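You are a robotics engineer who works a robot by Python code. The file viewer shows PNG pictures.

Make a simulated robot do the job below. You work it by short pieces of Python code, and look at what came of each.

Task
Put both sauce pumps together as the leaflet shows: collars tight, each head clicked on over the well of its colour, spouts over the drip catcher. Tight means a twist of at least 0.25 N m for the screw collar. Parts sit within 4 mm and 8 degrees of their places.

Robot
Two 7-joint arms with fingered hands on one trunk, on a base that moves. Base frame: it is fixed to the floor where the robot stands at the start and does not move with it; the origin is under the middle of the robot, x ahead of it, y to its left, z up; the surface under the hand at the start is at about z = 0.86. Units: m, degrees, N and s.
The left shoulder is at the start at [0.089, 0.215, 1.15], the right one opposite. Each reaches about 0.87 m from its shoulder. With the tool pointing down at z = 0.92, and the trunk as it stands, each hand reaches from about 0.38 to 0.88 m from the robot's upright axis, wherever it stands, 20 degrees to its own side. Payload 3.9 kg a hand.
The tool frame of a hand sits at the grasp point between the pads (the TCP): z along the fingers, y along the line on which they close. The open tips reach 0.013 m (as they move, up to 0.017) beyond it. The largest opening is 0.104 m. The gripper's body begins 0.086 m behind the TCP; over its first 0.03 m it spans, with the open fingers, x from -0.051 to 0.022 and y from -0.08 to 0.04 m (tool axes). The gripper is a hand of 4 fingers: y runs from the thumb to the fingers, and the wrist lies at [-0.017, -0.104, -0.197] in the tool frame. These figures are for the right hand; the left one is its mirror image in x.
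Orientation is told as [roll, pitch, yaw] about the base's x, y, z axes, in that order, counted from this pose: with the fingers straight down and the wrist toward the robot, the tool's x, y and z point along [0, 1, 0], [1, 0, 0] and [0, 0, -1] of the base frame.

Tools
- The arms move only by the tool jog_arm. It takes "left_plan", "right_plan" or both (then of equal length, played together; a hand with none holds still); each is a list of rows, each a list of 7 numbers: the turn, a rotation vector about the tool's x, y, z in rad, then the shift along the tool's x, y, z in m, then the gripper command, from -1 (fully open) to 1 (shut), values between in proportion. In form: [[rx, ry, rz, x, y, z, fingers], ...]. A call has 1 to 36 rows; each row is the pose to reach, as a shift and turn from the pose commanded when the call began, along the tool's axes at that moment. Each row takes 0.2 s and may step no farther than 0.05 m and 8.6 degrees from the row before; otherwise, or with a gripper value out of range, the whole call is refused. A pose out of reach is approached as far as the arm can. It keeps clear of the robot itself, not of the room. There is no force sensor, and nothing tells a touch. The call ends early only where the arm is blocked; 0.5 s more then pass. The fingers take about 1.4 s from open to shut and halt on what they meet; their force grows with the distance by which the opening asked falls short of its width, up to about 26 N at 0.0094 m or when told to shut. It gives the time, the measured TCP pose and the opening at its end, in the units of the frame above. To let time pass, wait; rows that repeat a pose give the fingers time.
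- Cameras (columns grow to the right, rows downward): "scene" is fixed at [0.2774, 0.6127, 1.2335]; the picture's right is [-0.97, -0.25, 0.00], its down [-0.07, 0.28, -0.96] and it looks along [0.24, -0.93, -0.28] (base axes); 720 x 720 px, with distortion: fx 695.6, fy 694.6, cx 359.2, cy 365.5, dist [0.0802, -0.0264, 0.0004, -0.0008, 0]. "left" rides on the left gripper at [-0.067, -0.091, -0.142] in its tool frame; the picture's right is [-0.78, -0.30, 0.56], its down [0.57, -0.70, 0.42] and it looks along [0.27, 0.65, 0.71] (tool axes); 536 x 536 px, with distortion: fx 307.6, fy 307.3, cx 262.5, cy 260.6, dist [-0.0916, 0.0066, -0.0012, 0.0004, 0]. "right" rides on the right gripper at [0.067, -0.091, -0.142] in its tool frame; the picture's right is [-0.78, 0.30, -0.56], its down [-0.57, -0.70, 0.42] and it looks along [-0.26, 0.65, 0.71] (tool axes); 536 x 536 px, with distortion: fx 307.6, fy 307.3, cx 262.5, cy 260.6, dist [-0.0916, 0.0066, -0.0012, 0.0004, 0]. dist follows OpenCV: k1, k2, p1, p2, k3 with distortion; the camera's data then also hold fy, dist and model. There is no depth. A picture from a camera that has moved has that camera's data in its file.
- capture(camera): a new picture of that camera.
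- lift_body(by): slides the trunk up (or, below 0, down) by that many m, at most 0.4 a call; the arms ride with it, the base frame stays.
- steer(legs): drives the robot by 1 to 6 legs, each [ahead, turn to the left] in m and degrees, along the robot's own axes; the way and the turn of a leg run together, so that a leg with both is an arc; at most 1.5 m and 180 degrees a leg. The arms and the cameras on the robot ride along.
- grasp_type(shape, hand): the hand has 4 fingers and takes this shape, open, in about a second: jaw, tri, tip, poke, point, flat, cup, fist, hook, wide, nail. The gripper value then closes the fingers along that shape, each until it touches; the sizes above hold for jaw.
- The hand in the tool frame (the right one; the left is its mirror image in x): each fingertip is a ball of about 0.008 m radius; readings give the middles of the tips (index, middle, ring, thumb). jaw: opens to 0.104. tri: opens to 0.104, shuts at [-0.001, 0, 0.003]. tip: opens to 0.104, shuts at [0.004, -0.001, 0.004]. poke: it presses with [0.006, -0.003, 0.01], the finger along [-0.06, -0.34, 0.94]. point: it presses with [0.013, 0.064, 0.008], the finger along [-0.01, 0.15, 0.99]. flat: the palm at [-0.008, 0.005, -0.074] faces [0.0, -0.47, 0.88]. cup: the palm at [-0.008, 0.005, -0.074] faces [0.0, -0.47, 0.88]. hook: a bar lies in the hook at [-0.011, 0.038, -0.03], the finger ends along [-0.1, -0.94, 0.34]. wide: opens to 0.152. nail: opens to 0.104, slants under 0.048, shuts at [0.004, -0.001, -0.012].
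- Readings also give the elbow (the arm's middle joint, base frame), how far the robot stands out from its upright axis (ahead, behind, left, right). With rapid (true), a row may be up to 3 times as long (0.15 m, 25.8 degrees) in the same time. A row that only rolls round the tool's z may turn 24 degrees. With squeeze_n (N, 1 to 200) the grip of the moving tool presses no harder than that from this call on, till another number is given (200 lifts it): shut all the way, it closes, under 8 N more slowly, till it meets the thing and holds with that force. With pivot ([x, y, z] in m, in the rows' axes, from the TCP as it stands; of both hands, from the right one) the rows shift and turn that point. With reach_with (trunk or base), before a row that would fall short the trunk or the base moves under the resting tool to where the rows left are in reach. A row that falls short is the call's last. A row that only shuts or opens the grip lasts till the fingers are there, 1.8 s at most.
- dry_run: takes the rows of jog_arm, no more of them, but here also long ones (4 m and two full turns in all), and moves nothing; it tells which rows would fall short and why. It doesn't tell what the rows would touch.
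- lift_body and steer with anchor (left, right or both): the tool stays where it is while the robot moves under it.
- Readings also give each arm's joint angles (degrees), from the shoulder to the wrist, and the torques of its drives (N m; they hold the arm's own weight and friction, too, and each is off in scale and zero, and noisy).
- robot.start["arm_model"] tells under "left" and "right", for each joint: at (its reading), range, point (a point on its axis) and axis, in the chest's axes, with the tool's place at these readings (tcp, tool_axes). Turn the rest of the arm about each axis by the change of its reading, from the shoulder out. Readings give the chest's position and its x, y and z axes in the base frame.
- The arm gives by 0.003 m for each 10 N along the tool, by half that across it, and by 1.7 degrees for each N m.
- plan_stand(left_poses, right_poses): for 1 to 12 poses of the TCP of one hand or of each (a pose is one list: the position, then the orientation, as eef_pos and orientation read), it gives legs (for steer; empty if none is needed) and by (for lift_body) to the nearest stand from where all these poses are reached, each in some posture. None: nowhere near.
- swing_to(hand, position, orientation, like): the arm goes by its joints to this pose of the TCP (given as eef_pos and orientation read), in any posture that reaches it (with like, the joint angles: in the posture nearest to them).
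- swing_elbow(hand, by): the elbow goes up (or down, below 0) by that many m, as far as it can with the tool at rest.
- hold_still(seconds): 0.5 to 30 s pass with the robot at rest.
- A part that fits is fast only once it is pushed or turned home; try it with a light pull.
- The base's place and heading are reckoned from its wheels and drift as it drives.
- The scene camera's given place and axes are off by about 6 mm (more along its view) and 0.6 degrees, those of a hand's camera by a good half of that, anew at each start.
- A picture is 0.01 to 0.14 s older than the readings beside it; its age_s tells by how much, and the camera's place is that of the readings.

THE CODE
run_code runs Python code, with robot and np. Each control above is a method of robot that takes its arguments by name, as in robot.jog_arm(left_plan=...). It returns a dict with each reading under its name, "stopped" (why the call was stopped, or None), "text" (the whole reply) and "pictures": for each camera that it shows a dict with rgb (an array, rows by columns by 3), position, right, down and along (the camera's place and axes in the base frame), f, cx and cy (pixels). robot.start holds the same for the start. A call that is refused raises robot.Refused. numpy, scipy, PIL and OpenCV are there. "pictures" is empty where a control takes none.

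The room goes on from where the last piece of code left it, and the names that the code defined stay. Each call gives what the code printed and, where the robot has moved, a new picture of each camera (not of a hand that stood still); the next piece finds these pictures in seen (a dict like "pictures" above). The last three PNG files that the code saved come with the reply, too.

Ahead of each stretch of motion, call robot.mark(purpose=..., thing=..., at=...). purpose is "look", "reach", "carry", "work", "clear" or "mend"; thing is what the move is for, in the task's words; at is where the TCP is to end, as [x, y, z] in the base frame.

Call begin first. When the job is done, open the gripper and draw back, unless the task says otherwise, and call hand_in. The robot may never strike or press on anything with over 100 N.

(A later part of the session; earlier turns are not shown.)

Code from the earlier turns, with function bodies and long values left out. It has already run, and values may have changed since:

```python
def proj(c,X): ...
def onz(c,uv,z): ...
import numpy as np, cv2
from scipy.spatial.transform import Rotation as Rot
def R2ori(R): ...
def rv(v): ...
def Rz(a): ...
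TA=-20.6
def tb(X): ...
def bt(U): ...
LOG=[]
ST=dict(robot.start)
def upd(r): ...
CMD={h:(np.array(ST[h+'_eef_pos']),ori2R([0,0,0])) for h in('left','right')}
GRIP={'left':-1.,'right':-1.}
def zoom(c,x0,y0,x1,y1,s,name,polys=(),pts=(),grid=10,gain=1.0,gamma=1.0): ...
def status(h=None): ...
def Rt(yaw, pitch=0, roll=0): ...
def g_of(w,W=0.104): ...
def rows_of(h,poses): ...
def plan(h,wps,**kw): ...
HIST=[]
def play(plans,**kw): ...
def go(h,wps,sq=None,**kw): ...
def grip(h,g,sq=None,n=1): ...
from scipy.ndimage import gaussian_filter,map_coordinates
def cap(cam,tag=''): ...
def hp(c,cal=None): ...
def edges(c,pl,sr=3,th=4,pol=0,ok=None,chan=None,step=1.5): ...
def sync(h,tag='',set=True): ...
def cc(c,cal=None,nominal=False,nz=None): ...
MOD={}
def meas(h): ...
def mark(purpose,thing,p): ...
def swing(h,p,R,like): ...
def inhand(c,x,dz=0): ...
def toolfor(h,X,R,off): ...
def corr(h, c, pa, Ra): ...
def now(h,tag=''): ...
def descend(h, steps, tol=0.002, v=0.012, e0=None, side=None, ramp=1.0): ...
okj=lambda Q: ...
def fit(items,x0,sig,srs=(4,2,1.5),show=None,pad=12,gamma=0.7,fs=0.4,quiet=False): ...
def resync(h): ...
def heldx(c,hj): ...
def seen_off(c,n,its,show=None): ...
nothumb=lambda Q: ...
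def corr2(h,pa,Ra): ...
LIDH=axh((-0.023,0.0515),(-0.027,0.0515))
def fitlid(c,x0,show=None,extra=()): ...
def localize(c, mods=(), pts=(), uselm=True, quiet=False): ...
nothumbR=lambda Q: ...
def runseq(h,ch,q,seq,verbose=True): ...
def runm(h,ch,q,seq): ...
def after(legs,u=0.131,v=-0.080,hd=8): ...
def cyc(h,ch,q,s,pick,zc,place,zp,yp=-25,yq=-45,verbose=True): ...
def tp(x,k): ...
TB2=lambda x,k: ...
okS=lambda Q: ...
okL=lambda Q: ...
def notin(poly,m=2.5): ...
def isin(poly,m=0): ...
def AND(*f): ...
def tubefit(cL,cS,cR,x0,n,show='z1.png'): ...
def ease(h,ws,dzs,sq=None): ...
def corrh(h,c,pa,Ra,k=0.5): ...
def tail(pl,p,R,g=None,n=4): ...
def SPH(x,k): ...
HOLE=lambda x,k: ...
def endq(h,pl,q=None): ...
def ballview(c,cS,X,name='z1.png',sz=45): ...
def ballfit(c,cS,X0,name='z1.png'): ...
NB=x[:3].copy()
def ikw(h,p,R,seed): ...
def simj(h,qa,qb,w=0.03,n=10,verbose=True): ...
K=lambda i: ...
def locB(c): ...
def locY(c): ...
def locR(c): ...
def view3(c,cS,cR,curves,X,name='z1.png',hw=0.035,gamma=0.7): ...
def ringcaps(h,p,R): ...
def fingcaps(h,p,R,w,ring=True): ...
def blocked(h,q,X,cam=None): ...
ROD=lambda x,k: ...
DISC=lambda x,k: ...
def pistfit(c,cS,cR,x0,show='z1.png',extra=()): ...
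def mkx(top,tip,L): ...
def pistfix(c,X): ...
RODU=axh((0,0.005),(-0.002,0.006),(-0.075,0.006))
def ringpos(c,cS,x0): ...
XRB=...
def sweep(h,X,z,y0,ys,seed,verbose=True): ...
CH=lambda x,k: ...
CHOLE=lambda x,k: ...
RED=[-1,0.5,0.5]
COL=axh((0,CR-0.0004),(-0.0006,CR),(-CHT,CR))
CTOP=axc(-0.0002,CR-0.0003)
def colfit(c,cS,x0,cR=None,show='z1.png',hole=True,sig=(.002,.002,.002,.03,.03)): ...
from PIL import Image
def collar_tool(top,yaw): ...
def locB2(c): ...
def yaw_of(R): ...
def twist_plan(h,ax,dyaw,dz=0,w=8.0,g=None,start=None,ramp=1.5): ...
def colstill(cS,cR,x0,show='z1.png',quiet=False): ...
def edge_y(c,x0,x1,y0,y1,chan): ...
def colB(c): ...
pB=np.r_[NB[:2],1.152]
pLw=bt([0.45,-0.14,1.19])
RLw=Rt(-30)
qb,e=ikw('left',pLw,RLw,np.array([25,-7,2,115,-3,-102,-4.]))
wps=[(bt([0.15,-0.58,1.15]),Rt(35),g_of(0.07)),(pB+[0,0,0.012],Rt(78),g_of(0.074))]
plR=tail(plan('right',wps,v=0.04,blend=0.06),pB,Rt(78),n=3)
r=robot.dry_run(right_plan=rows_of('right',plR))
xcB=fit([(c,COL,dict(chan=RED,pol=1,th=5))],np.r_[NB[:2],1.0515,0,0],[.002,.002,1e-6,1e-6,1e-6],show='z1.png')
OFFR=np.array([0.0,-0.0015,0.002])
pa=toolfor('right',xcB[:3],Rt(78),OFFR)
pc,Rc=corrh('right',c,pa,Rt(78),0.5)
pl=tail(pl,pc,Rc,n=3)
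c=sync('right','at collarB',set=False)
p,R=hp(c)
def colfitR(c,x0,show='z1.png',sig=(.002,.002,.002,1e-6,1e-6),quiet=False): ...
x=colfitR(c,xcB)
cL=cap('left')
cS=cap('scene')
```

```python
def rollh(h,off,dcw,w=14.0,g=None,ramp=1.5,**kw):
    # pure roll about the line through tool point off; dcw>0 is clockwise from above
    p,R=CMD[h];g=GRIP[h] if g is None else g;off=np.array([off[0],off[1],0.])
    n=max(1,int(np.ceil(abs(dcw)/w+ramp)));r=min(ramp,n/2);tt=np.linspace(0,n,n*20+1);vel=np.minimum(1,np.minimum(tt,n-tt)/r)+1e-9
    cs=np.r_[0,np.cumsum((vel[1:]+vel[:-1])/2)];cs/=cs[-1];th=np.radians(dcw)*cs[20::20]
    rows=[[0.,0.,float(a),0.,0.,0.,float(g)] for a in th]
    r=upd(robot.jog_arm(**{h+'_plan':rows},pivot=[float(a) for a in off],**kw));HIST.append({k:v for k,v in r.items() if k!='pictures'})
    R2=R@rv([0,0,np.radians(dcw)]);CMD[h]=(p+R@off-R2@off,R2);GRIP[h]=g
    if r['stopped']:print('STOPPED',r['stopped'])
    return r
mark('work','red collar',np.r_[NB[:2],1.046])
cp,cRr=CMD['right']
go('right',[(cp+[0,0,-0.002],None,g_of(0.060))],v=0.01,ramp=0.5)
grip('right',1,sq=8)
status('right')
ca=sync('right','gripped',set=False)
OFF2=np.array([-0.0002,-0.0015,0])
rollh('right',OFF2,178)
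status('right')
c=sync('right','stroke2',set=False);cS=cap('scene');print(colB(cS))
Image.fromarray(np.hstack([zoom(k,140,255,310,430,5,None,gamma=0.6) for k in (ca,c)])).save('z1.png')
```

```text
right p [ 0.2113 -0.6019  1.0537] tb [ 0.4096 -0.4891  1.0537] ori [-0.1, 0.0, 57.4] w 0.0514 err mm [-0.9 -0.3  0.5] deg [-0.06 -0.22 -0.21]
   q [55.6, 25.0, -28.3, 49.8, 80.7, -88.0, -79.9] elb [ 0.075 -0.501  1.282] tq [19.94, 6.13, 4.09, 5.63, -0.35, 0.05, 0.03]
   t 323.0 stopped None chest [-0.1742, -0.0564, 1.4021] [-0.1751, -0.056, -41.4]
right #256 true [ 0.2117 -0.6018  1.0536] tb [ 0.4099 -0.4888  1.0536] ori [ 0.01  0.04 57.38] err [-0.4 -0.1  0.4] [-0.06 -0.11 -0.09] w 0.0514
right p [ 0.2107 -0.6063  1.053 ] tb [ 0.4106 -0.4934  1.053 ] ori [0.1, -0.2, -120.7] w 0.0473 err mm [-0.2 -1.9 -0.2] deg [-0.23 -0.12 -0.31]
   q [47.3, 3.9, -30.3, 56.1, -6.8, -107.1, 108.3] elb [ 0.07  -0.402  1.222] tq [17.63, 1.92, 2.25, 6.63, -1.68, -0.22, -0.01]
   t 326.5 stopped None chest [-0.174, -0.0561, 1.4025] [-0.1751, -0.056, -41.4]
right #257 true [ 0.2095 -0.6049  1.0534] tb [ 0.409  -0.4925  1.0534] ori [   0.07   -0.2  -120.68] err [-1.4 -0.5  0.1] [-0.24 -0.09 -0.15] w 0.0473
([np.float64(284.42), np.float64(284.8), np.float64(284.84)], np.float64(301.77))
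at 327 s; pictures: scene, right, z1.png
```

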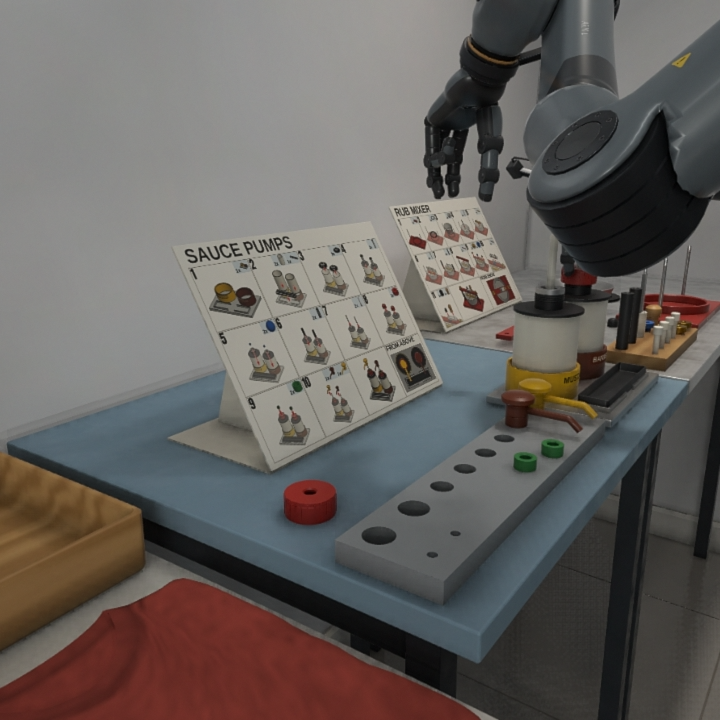

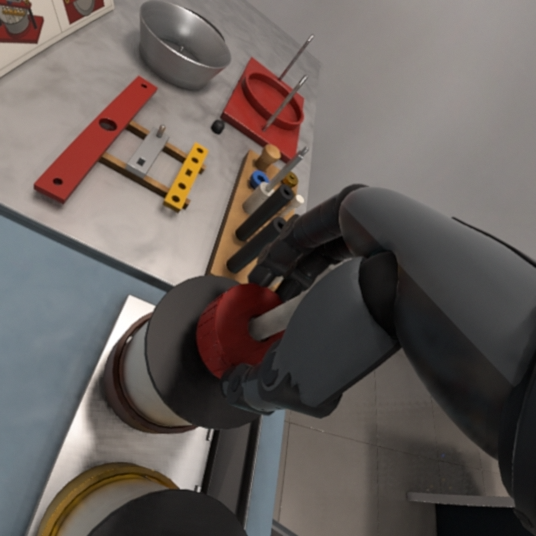

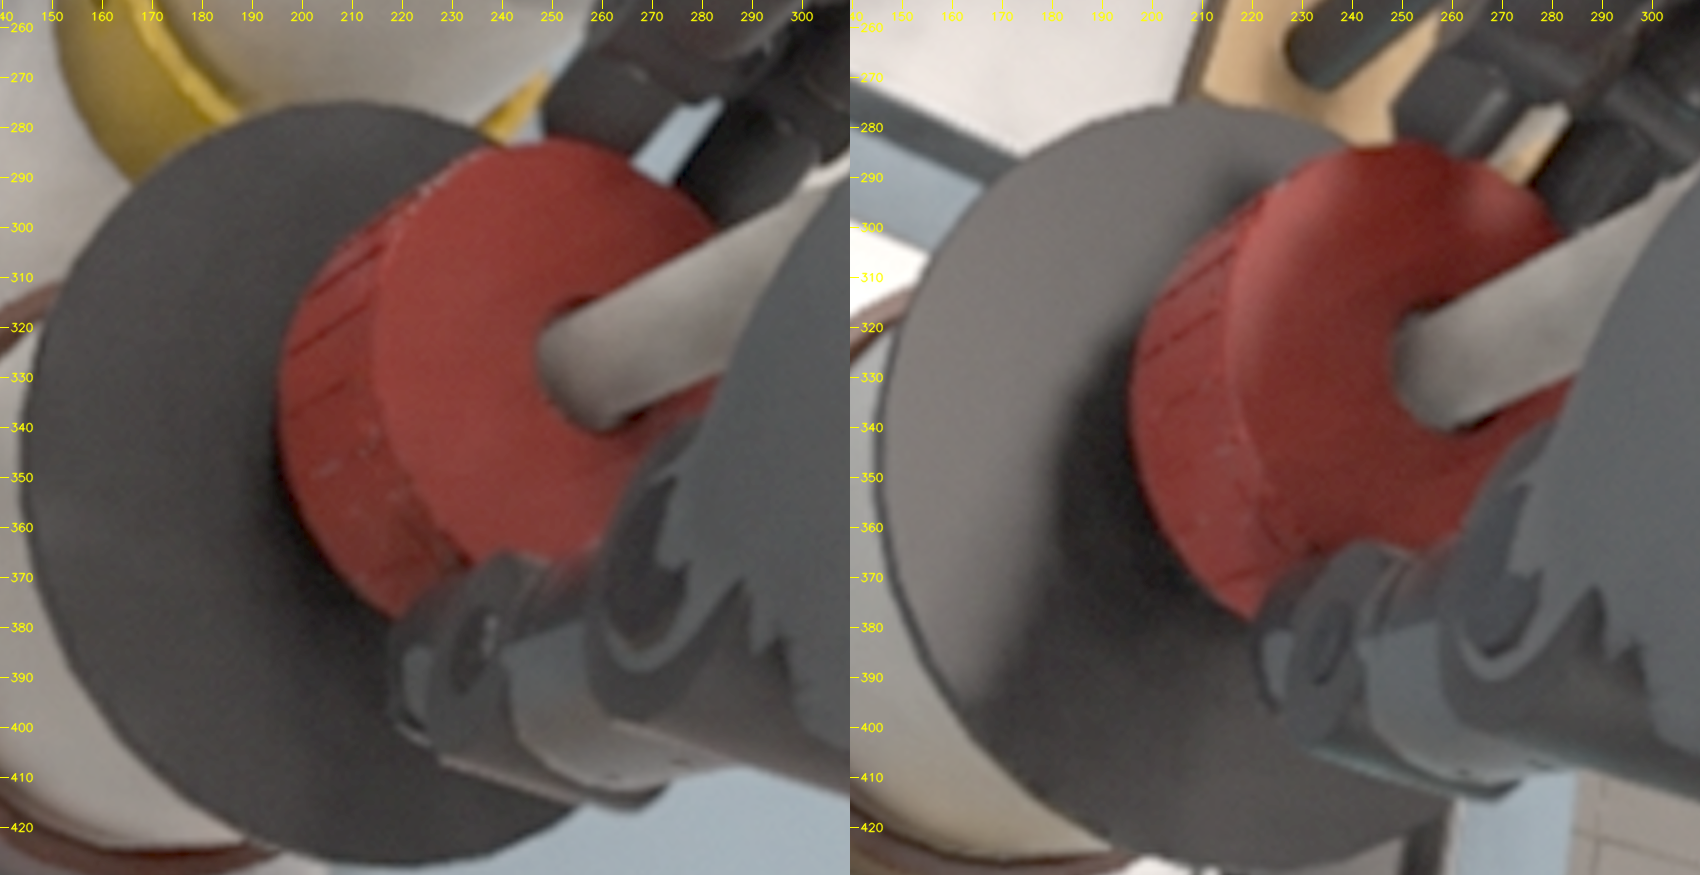

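```python
localize(ca,[('lb',LIDH,dict(pol=1,ok=lambda Q:(Q[:,0]<200)|(Q[:,1]>410))),('ly',LIDH,dict(pol=1))],uselm=True)
localize(c,[('lb',LIDH,dict(pol=1,ok=lambda Q:(Q[:,0]<200)|(Q[:,1]>410)))],uselm=False)
def topview(c,C,z,hw=0.058,n=464):
    k=cc(c);g=np.linspace(hw,-hw,n);U,V=np.meshgrid(g,g,indexing='ij');c0=tb(C)
    X=np.stack([U.ravel()+c0[0],V.ravel()+c0[1],np.full(n*n,z)],1)@Rz(TA).T
    uv=proj(k,X).reshape(n,n,2).astype(np.float32)
    return cv2.remap(c['rgb'],uv[...,0],uv[...,1],cv2.INTER_CUBIC)
def hpass(a,s=14,g=14):
    f=a.astype(np.float32).mean(2);f=gaussian_filter(f,2.0);h=(f-gaussian_filter(f,s))
    return np.repeat(np.clip(128+g*h,0,255).astype(np.uint8)[...,None],3,2)
print(np.abs(bt(tb(NB))-NB).max(),np.abs(Rz(TA)@tb(NB)-NB).max())
ids=(237,243,246,252,256,257)
T=[topview(LOG[i],NB,1.008) for i in ids]
Image.fromarray(np.vstack([np.hstack(T[:3]),np.hstack([hpass(a) for a in T[:3]])])).save('z1.png')
Image.fromarray(np.vstack([np.hstack(T[3:]),np.hstack([hpass(a) for a in T[3:]])])).save('z2.png')
```

```text
loc #256 [ 2.1  4.1 -2.5 -0.3 -4.9 -2.8] lm 51 [('lb', 52, 0.7), ('ly', 137, 0.45)]
  loc #257 [ 1.   0.1 -1.9 -0.6 -0.5 -0.1] lm 0 [('lb', 161, 0.14)]
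1.1102230246251565e-16 1.1102230246251565e-16
at 327 s; pictures: z1.png, z2.png
```

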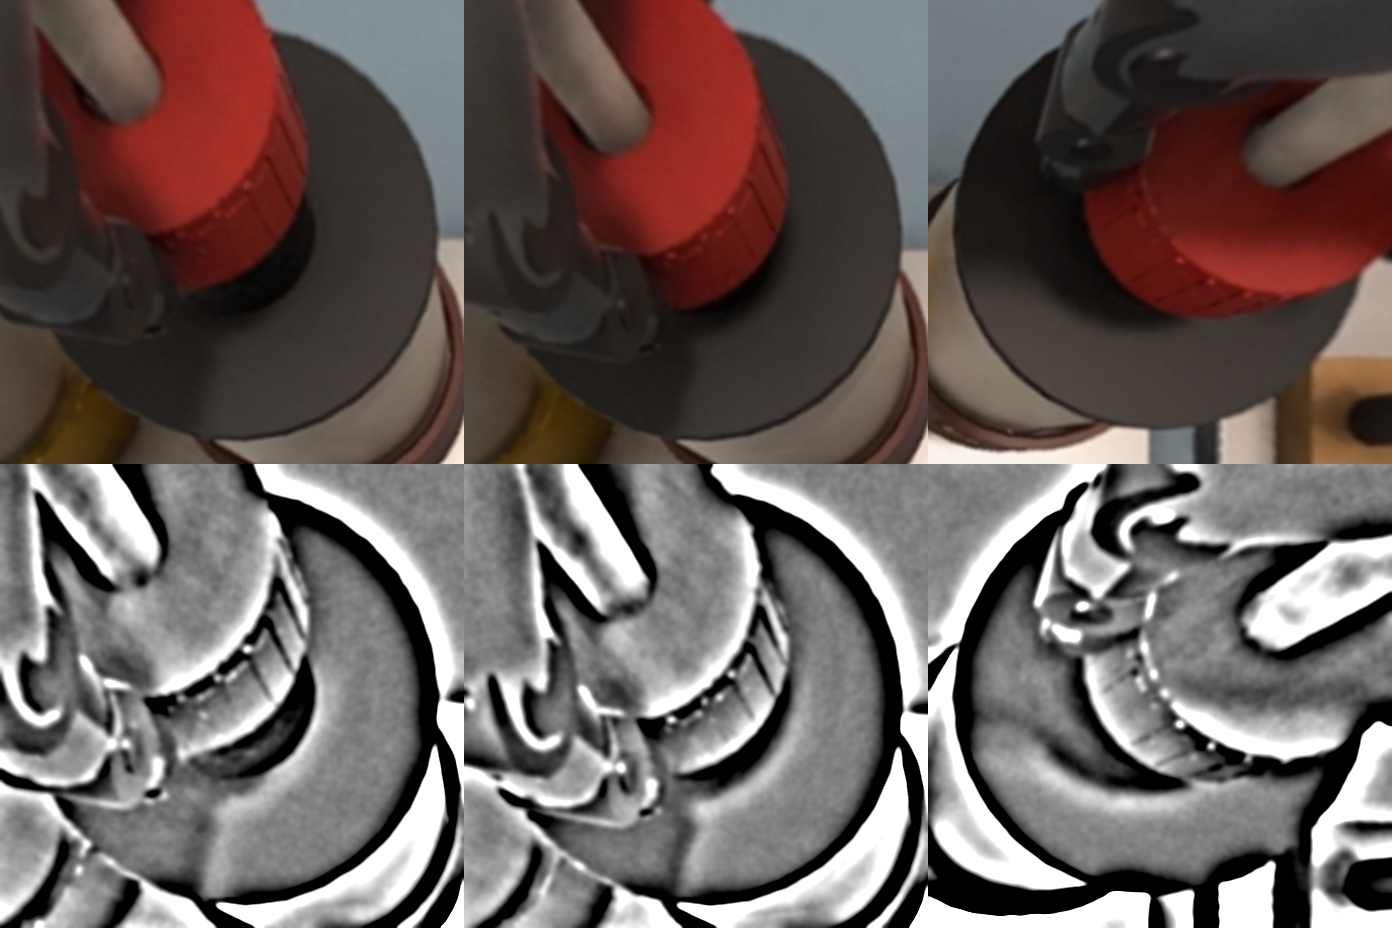

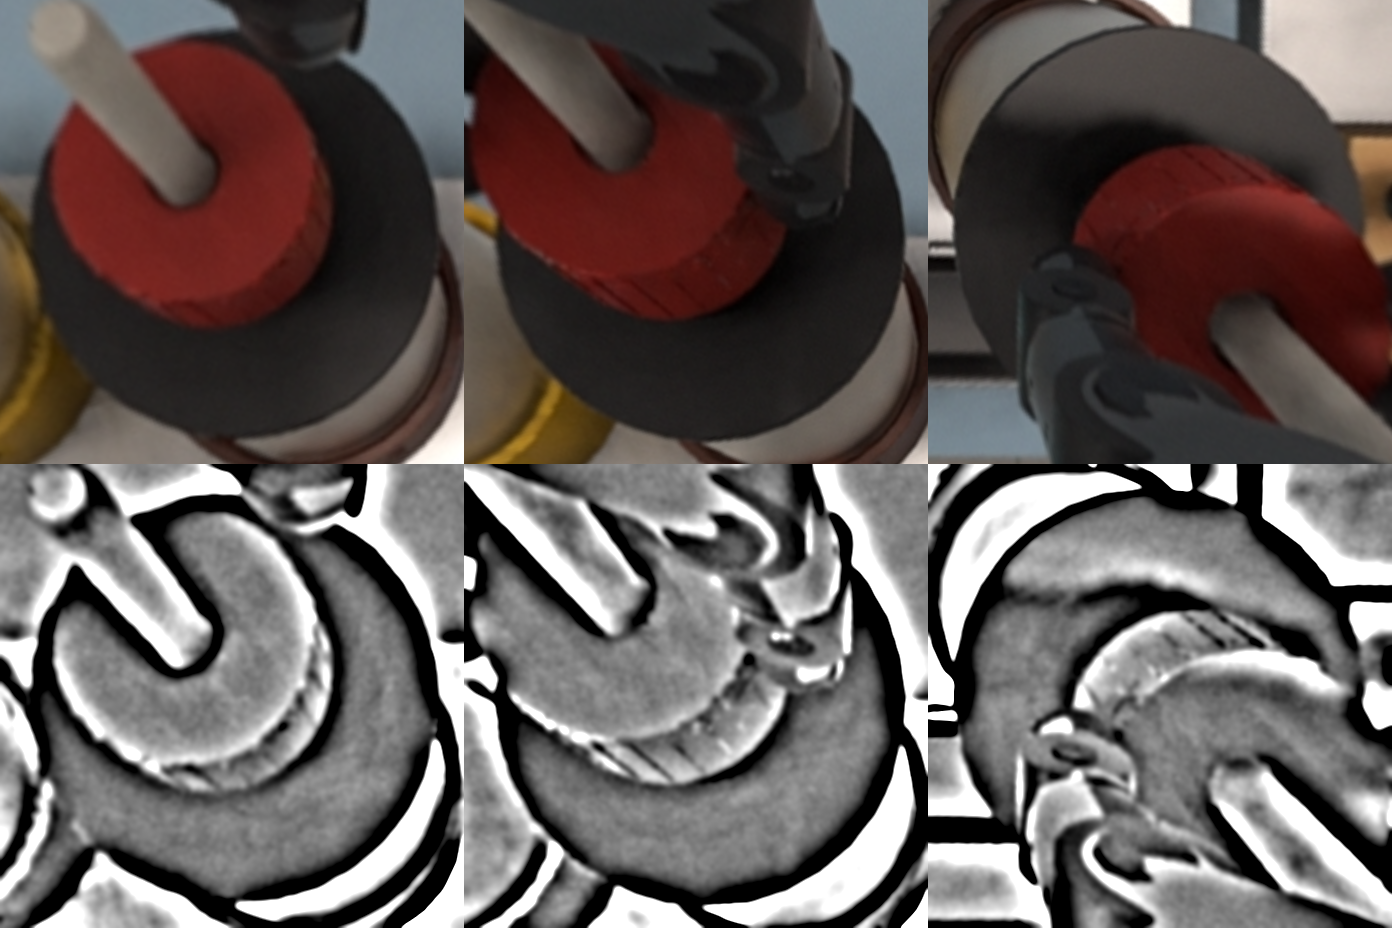

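```python
def rimprof(c,n='lb',ok=None):
    k=cc(c);x=MOD[n]['x'];E=edges(k,LIDH(x,k),sr=2.5,pol=1,th=5,step=0.7,ok=ok)
    if len(E)<30:return None
    out=[]
    Pt=onz(k,E,x[2]-0.023);Pb=onz(k,E,x[2]-0.027)
    far=((Pt[:,:2]-x[:2])@(x[:2]-k['position'][:2]))>0
    P=np.where(far[:,None],Pt,Pb);d=P[:,:2]-x[:2]
    a=(np.degrees(np.arctan2(d[:,1],d[:,0]))-TA)%360;r=np.hypot(*d.T)*1e3
    m=np.abs(r-51.5)<2.0;a,r=a[m],r[m]
    W=np.exp(-0.5*(((a[:,None]-a[None]+180)%360-180)/9)**2)
    res=r-(W@r)/W.sum(1);m=np.abs(res)<0.45
    return a[m],res[m]
def facet(c,n='lb',Ns=range(16,73,2),ok=None):
    o=rimprof(c,n,ok)
    if o is None:return None
    a,r=o;Z=np.array([np.mean(r*np.exp(-1j*N*np.radians(a)))*2 for N in Ns]);return Z,len(a)
Ns=list(range(16,73,2))
for i in (231,237,243,246,252,256,257):
  for n in ('lb','ly'):
    o=facet(LOG[i],n)
    if o is None:continue
    Z,m=o;j=np.argsort(-np.abs(Z))[:3]
    print(i,n,m,[(Ns[k],round(abs(Z[k]),3),round((-np.degrees(np.angle(Z[k]))/Ns[k])%(360/Ns[k]),1)) for k in j])
```

```text
231 lb 293 [(32, np.float64(0.043), np.float64(2.7)), (22, np.float64(0.041), np.float64(6.6)), (34, np.float64(0.04), np.float64(4.4))]
231 ly 262 [(40, np.float64(0.052), np.float64(2.7)), (32, np.float64(0.051), np.float64(1.1)), (18, np.float64(0.039), np.float64(1.3))]
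237 lb 372 [(32, np.float64(0.088), np.float64(2.8)), (30, np.float64(0.045), np.float64(0.9)), (38, np.float64(0.039), np.float64(5.8))]
237 ly 274 [(32, np.float64(0.065), np.float64(1.7)), (30, np.float64(0.039), np.float64(0.4)), (60, np.float64(0.03), np.float64(0.7))]
243 lb 398 [(32, np.float64(0.07), np.float64(2.7)), (24, np.float64(0.051), np.float64(14.2)), (22, np.float64(0.047), np.float64(4.2))]
243 ly 272 [(32, np.float64(0.067), np.float64(2.3)), (28, np.float64(0.055), np.float64(7.8)), (24, np.float64(0.051), np.float64(8.7))]
246 lb 253 [(30, np.float64(0.061), np.float64(5.6)), (36, np.float64(0.051), np.float64(9.6)), (16, np.float64(0.046), np.float64(17.1))]
246 ly 203 [(16, np.float64(0.211), np.float64(8.4)), (26, np.float64(0.158), np.float64(13.3)), (28, np.float64(0.144), np.float64(4.2))]
252 lb 353 [(18, np.float64(0.065), np.float64(8.2)), (28, np.float64(0.04), np.float64(0.2)), (32, np.float64(0.038), np.float64(0.4))]
252 ly 328 [(32, np.float64(0.05), np.float64(1.6)), (20, np.float64(0.032), np.float64(8.3)), (16, np.float64(0.027), np.float64(10.8))]
256 lb 410 [(18, np.float64(0.059), np.float64(12.1)), (16, np.float64(0.054), np.float64(21.3)), (26, np.float64(0.051), np.float64(4.9))]
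256 ly 263 [(32, np.float64(0.069), np.float64(1.4)), (16, np.float64(0.042), np.float64(8.2)), (28, np.float64(0.036), np.float64(9.8))]
257 lb 346 [(18, np.float64(0.061), np.float64(16.2)), (32, np.float64(0.046), np.float64(2.2)), (24, np.float64(0.045), np.float64(11.9))]
257 ly 176 [(30, np.float64(0.056), np.float64(9.1)), (32, np.float64(0.055), np.float64(3.3)), (18, np.float64(0.045), np.float64(13.5))]
at 327 s; pictures: none, as the robot has not moved
```

```python
def sprof(D,w,ramp=1.5):
    n=max(1,int(np.ceil(abs(D)/w+ramp)));r=min(ramp,n/2);tt=np.linspace(0,n,n*20+1);vel=np.minimum(1,np.minimum(tt,n-tt)/r)+1e-9
    cs=np.r_[0,np.cumsum((vel[1:]+vel[:-1])/2)];return D*cs[20::20]/cs[-1]
def rows_pivot(h,off,seq,**kw):
    # seq: list of (cw angle deg, dz down m, g), absolute from the pose at the call's start
    p,R=CMD[h];off=np.array([off[0],off[1],0.])
    rows=[[0.,0.,float(np.radians(a)),0.,0.,float(d),float(g)] for a,d,g in seq]
    r=upd(robot.jog_arm(**{h+'_plan':rows},pivot=[float(a) for a in off],**kw));HIST.append({k:v for k,v in r.items() if k!='pictures'})
    a,d,g=seq[-1];R2=R@rv([0,0,np.radians(a)]);CMD[h]=(p+R@(off+[0,0,d])-R2@off,R2);GRIP[h]=g
    if r['stopped']:print('STOPPED',r['stopped'])
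    return r
def regrip(h,off,back,up,sq=16,wo=0.066,wb=20):
    g=g_of(wo);s=[]
    if up:s.append((0,-up,1))
    s.append((0,-up,g));s+=[(-a,-up,g) for a in sprof(back,wb)];s+=[(-back,-up,1)]
    return rows_pivot(h,off,s,squeeze_n=sq)
def stroke(h,off,cw,press,w=14):
    s=[(0,press/2,1),(0,press,1)]+[(a,press,1) for a in sprof(cw,w)]
    return rows_pivot(h,off,s)
def gapB(c):
    e,l=colB(c);return [round(float(l-a),2) for a in e]
OFF2=np.array([-0.0002,-0.0017,0])
regrip('right',OFF2,178,0)
status('right');ca=sync('right','gripped',set=False);print(gapB(cap('scene')))
stroke('right',OFF2,178,0.0045)
status('right')
c=sync('right','stroke3',set=False);cS=cap('scene');print(colB(cS),gapB(cS))
Image.fromarray(np.hstack([zoom(k,140,255,310,430,5,None,gamma=0.6) for k in (ca,c)])).save('z1.png')
```

```text
right p [ 0.212  -0.602   1.0541] tb [ 0.4103 -0.4889  1.0541] ori [0.1, 0.0, 57.4] w 0.0453 err mm [-0.4 -0.7  0.9] deg [ 0.05 -0.05 -0.21]
   q [57.7, 28.8, -37.6, 50.0, 89.8, -84.1, -79.6] elb [ 0.071 -0.514  1.297] tq [20.25, 5.92, 4.86, 5.37, 0.0, 0.03, 0.02]
   t 332.0 stopped None chest [-0.1741, -0.0563, 1.402] [-0.1751, -0.056, -41.4]
right #259 true [ 0.2116 -0.6011  1.0539] tb [ 0.4095 -0.4882  1.0539] ori [ 0.08 -0.   57.32] err [-0.8  0.2  0.6] [ 0.02 -0.07 -0.14] w 0.0453
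[17.26, 16.68, 17.05]
right p [ 0.2115 -0.6061  1.0505] tb [ 0.4113 -0.493   1.0505] ori [0.1, -0.3, -120.4] w 0.0452 err mm [ 0.6 -1.7  1.8] deg [-0.31 -0.07 -0.01]
   q [47.6, 5.3, -32.8, 56.5, -3.9, -107.1, 109.5] elb [ 0.076 -0.409  1.224] tq [16.21, 1.73, 2.63, 4.88, -1.16, -0.42, 0.04]
   t 335.8 stopped None chest [-0.1749, -0.0555, 1.4017] [-0.1751, -0.056, -41.4]
right #261 true [ 0.2102 -0.6049  1.051 ] tb [ 0.4096 -0.4923  1.051 ] ori [   0.06   -0.21 -120.3 ] err [-0.7 -0.5  2.2] [-0.24 -0.08  0.24] w 0.0452
([np.float64(285.41), np.float64(285.32), np.float64(285.0)], np.float64(301.38)) [15.97, 16.06, 16.38]
at 336 s; pictures: scene, z1.png
```

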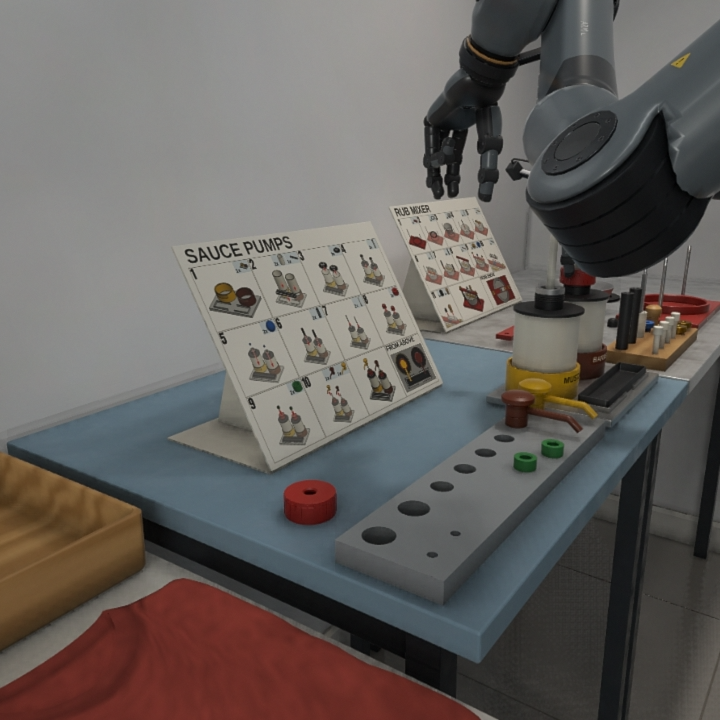

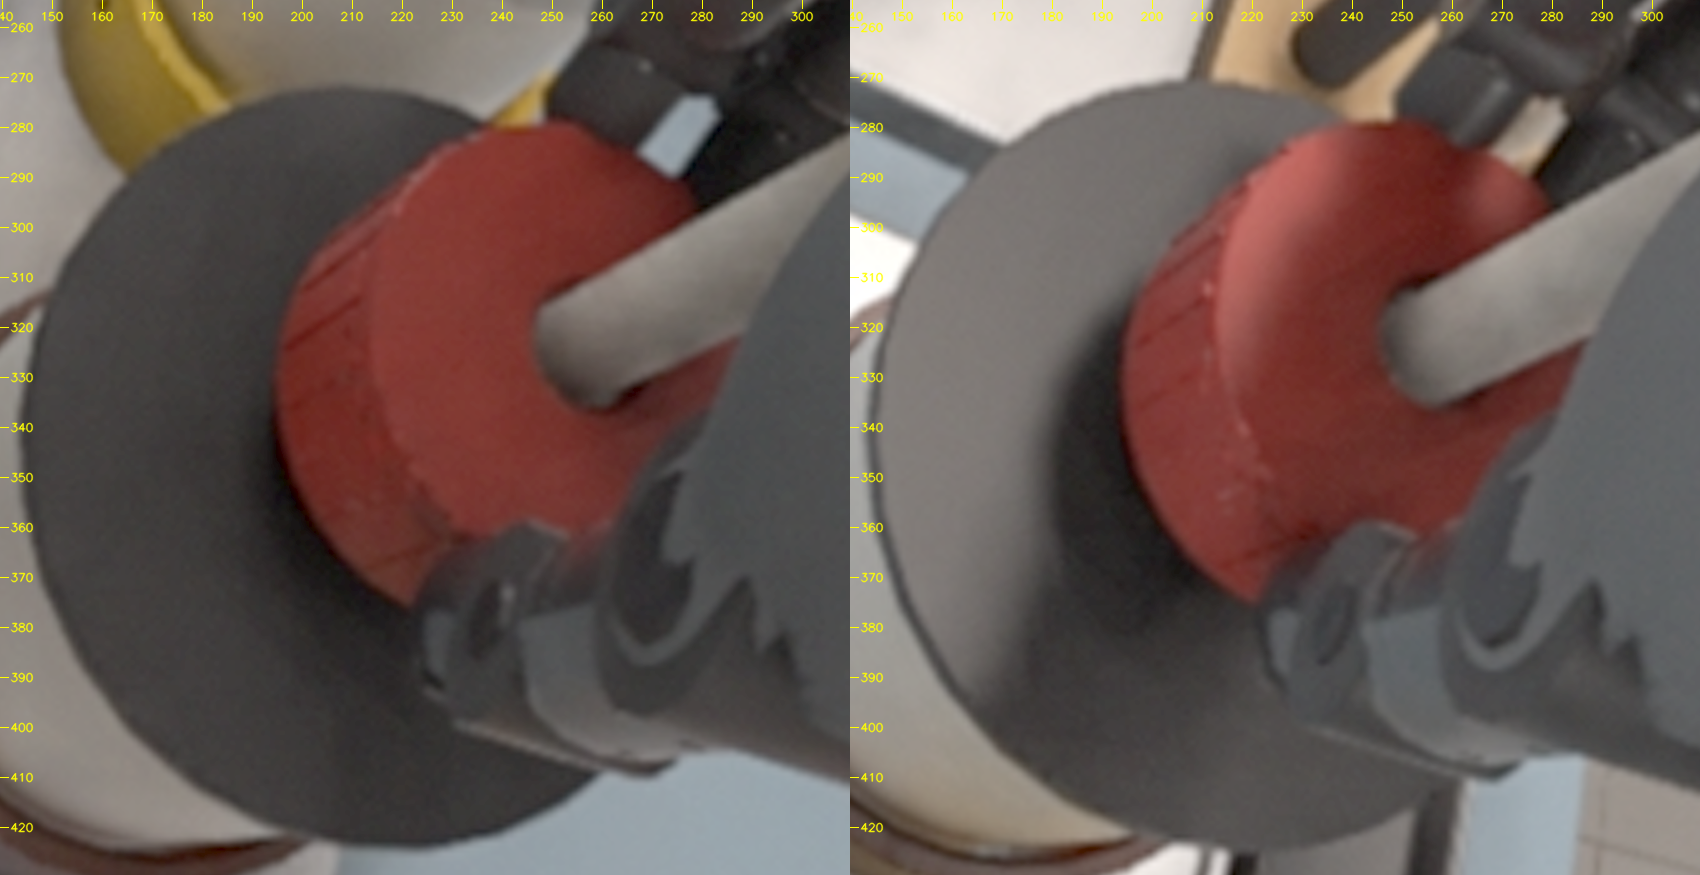

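```python
OFF2=np.array([-0.0002,-0.0010,0])
GAPS=[np.mean(gapB(cS))]
def cycle(h,off,ang,up,press,gapf,sq=16):
    regrip(h,off,ang,up,sq=sq);ca=cap(h,'gripped');ta=np.array(ST[h+'_joint torques'])
    stroke(h,off,ang,press)
    p,R=meas(h);cp,cR=CMD[h];c=cap(h,'stroke');cS=cap('scene');g=gapf(cS)
    print('#%d/%d'%(ca['i'],c['i']),'z %.4f'%p[2],'err',np.round((p-cp)*1e3,1),np.round(np.degrees(Rot.from_matrix(R@cR.T).as_rotvec()),2),'w',ST[h+'_width'],'gap',g,round(np.mean(g),2),'q',np.round(ST[h+'_joint angles']),'tq',ST[h+'_joint torques'],ST['stopped'])
    return ca,c,np.mean(g)
Z=[]
for k in range(3):
    ca,c,g=cycle('right',OFF2,178,0.003,0.0045,gapB);Z.append((ca,c));GAPS.append(g)
    if GAPS[-2]-g<0.45 or ST['stopped']:break
Image.fromarray(np.vstack([np.hstack([zoom(z[j],170,265,290,395,4,None,gamma=0.6) for z in Z]) for j in (0,1)])).save('z1.png')
```

```text
#263/264 z 1.0510 err [-1.1 -2.6  3.8] [-0.18 -0.04 -0.11] w 0.0456 gap [14.99, 15.22, 15.37] 15.19 q [  48.    5.  -33.   56.   -4. -107.  110.] tq [16.35, 0.68, 2.34, 5.65, -0.93, -0.3, -0.07] None
#266/267 z 1.0487 err [0.5 1.3 3. ] [-0.23 -0.12  0.09] w 0.0444 gap [13.12, 14.05, 14.65] 13.94 q [  48.    6.  -35.   56.   -1. -107.  111.] tq [16.97, 1.42, 2.36, 4.95, -1.15, -0.13, 0.05] None
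#269/270 z 1.0463 err [ 0.3 -1.7  2.1] [-0.36 -0.16  0.09] w 0.0464 gap [12.4, 13.39, 13.74] 13.18 q [  48.    7.  -37.   57.    1. -107.  112.] tq [15.64, 0.44, 2.53, 4.8, -0.8, -0.52, -0.03] None
at 363 s; pictures: scene, right, z1.png
```

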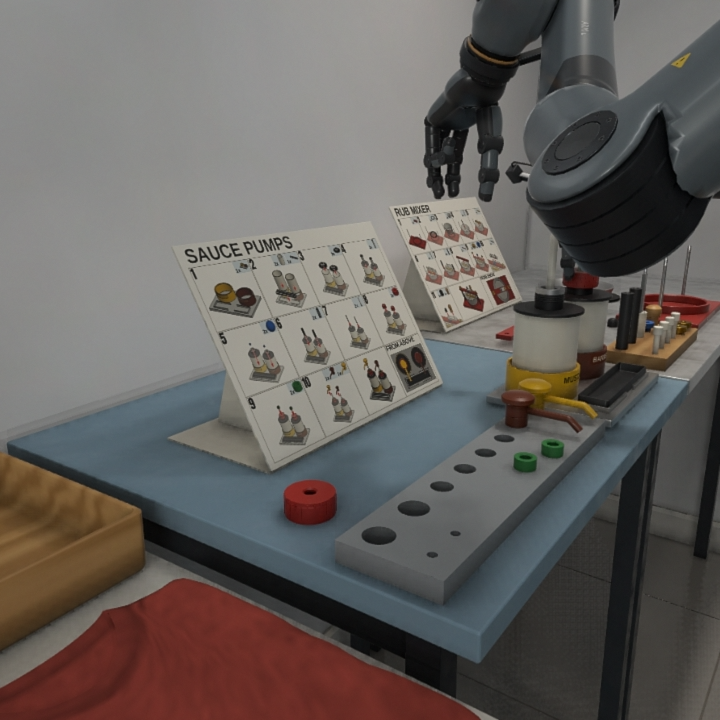

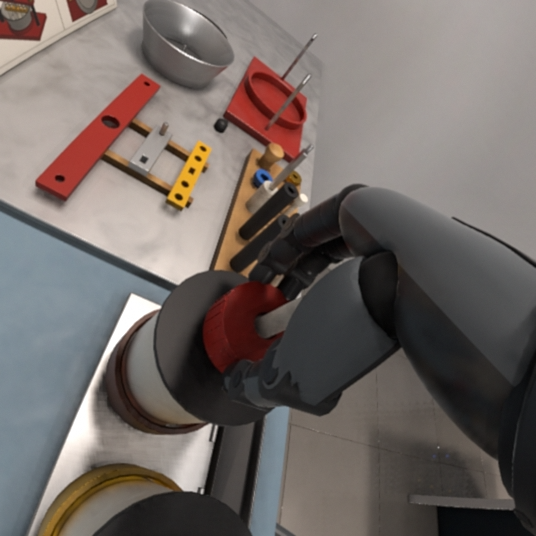

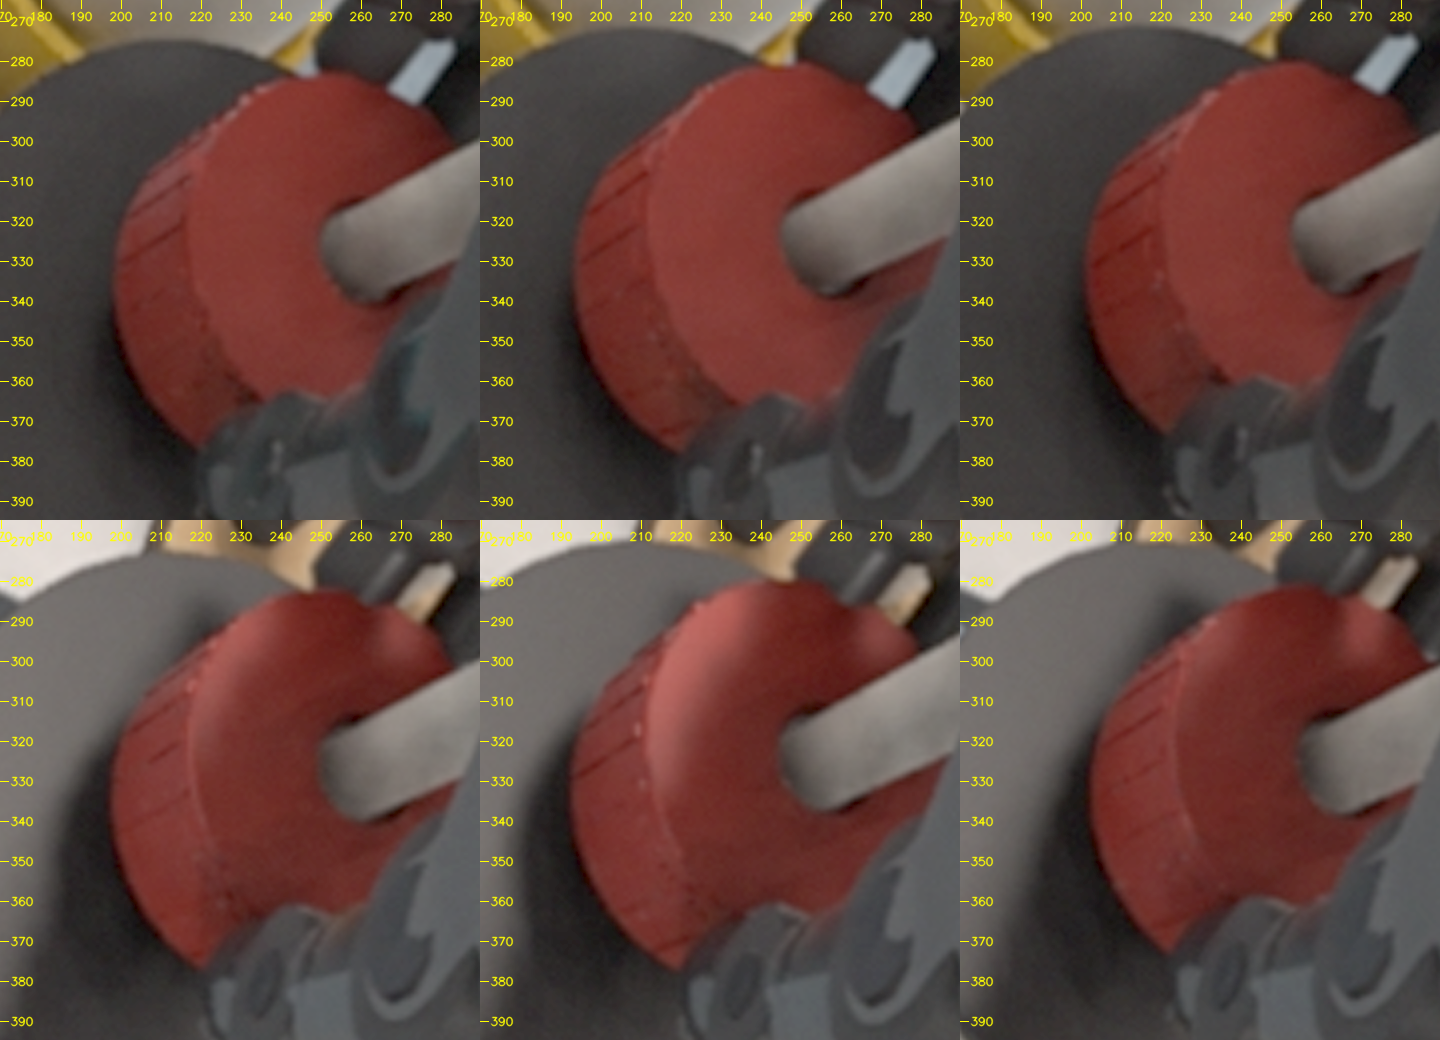

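```python
sc=[k for k in LOG[244:] if k['cam']=='scene'];print([k['i'] for k in sc])
Image.fromarray(np.hstack([zoom(LOG[i],545,255,625,335,7,None,gamma=0.6) for i in (258,sc[-2]['i'],sc[-1]['i'])])).save('z1.png')
cL=cap('left');Image.fromarray(np.hstack([zoom(k,456,30,536,150,7,None,gamma=0.6) for k in (LOG[254],cL)])).save('z2.png')
```

```text
[244, 247, 249, 251, 255, 258, 260, 262, 265, 268, 271]
at 363 s; pictures: z1.png, z2.png
```

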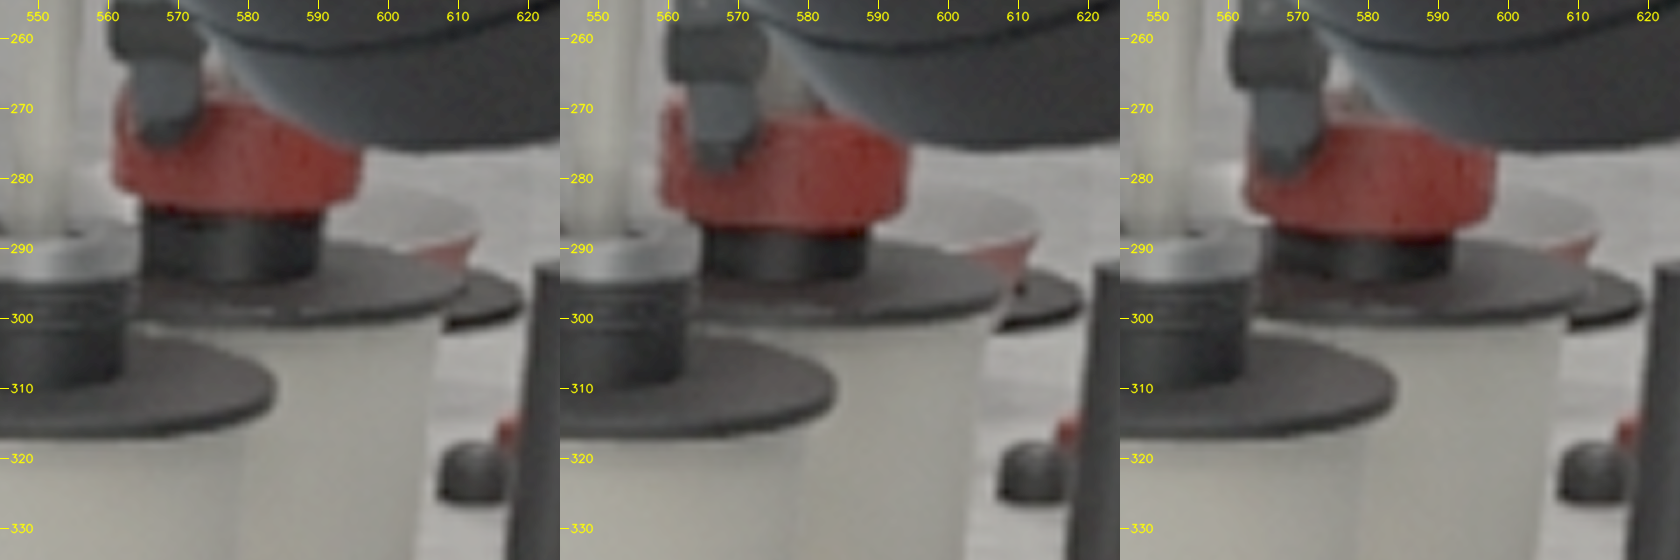

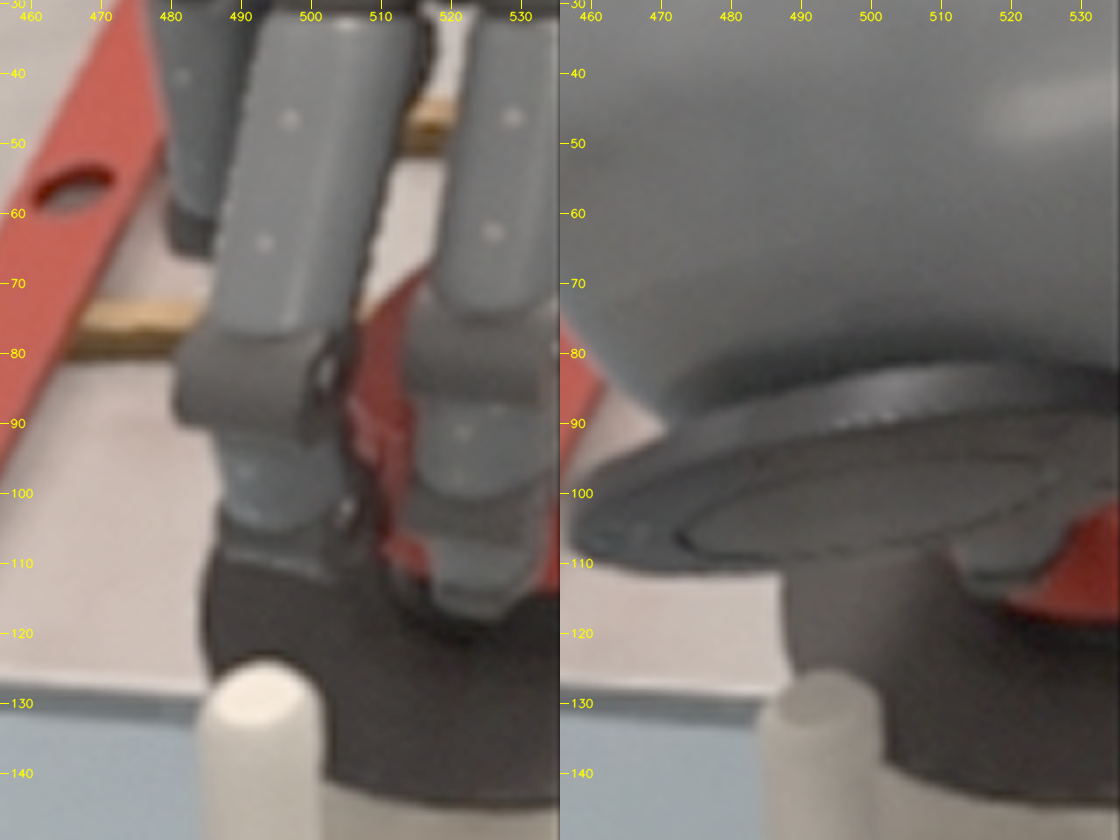

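```python
def ztopB(g):return 1.0519-(17.64-g)*0.00155
def offR(c,ztop,show=None):
    p,R=hp(c);x0=np.r_[(p+R@[0,-0.001,0])[:2],ztop,0,0]
    x=colfitR(c,x0,show=show,sig=(.003,.003,1e-6,1e-6,1e-6),quiet=True);return R.T@(x[:3]-p)
for i,g in ((256,17.1),(257,16.97),(259,17.0),(261,16.1),(263,16.1),(264,15.19),(266,15.19),(267,14.1),(269,14.1),(270,13.2)):
    o=offR(LOG[i],ztopB(g));p,R=hp(LOG[i]);print(i,np.round(o*1e3,1),np.round(tb(p+R@o),4))
```

```text
256 [ 0.2 -4.7  0.2] [ 0.4094 -0.4888  1.0511]
257 [-0.1 -4.5  0.6] [ 0.4105 -0.4876  1.0509]
259 [ 0.9 -1.2  3. ] [ 0.4084 -0.4892  1.0509]
261 [ 1.7 -2.2  1.5] [ 0.4116 -0.4904  1.0495]
263 [-1.5 -3.1  1.6] [ 0.4106 -0.4925  1.0495]
264 [-0.9 -3.3  1.1] [ 0.4079 -0.4889  1.0481]
266 [ 1.6 -3.3  1.6] [ 0.4061 -0.4925  1.0481]
267 [ 2.2 -3.4  1.4] [ 0.4133 -0.4883  1.0464]
269 [-2.6 -0.   1.9] [ 0.4115 -0.4905  1.0464]
270 [-3.2 -0.4  1.9] [ 0.4074 -0.4913  1.045 ]
at 363 s; pictures: none, as the robot has not moved
```

```python
def cycle2(ang,up,press,g0,offprev,sq=16,w=14):
    h='right';regrip(h,offprev,ang,up,sq=sq);ca=cap(h,'gripped');o=offR(ca,ztopB(g0));o=np.clip(o,-0.0035,0.0035);o[1]=0.5*o[1]-0.0008;o[0]*=0.8
    stroke(h,o,ang,press,w=w)
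    p,R=meas(h);cp,cR=CMD[h];c=cap(h,'stroke');cS=cap('scene');g=gapB(cS)
    print('#%d/%d'%(ca['i'],c['i']),'off',np.round(o*1e3,1),'z %.4f'%p[2],'err',np.round((p-cp)*1e3,1),np.round(np.degrees(Rot.from_matrix(R@cR.T).as_rotvec()),2),'cam',np.round(np.degrees(Rot.from_matrix(hp(c)[1]@cR.T).as_rotvec()),2),'w',ST[h+'_width'],'gap',g,round(np.mean(g),2),'tq',ST[h+'_joint torques'],ST['stopped'])
    return ca,c,np.mean(g),o
def colB(c):
    return [round(edge_y(c,xa,xb,283,295,[1,-.5,-.5]),2) for xa,xb in((571,577),(577,583),(583,589))],round(edge_y(c,586,598,299,306,[1,1,1]),2)
print(gapB(LOG[271]))
Z=[];offp=OFF2;GAPS[-1]=np.mean(gapB(LOG[271]))
for k in range(2):
    ca,c,g,offp=cycle2(178,0.0035,0.005,GAPS[-1],offp);Z.append((ca,c));GAPS.append(g)
    if GAPS[-2]-g<0.6 or ST['stopped']:break
Image.fromarray(np.vstack([np.hstack([zoom(z[j],170,265,290,395,4,None,gamma=0.6) for z in Z]) for j in (0,1)])).save('z1.png')
sc=[k for k in LOG[244:] if k['cam']=='scene']
Image.fromarray(np.hstack([zoom(k,545,255,625,335,7,None,gamma=0.6) for k in sc[-3:]])).save('z2.png')
```

```text
[14.23, 13.94, 13.67]
#273/274 off [ 1.7 -2.4  0.6] z 1.0451 err [-0.2 -0.7  2.3] [-0.14 -0.17 -0.01] cam [-0.14 -0.26  0.15] w 0.0452 gap [12.95, 12.82, 12.89] 12.89 tq [16.37, 1.53, 2.83, 4.82, -1.2, -0.37, -0.02] None
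#276/277 off [ 0.9 -2.6  3.1] z 1.0446 err [-1.  -0.7  3.3] [ 0.17 -0.24  0.09] cam [-0.03 -0.27  0.23] w 0.0452 gap [12.59, 12.65, 12.71] 12.65 tq [15.6, 1.05, 2.9, 4.29, -0.59, -0.21, 0.01] None
at 382 s; pictures: scene, right, z1.png, z2.png
```

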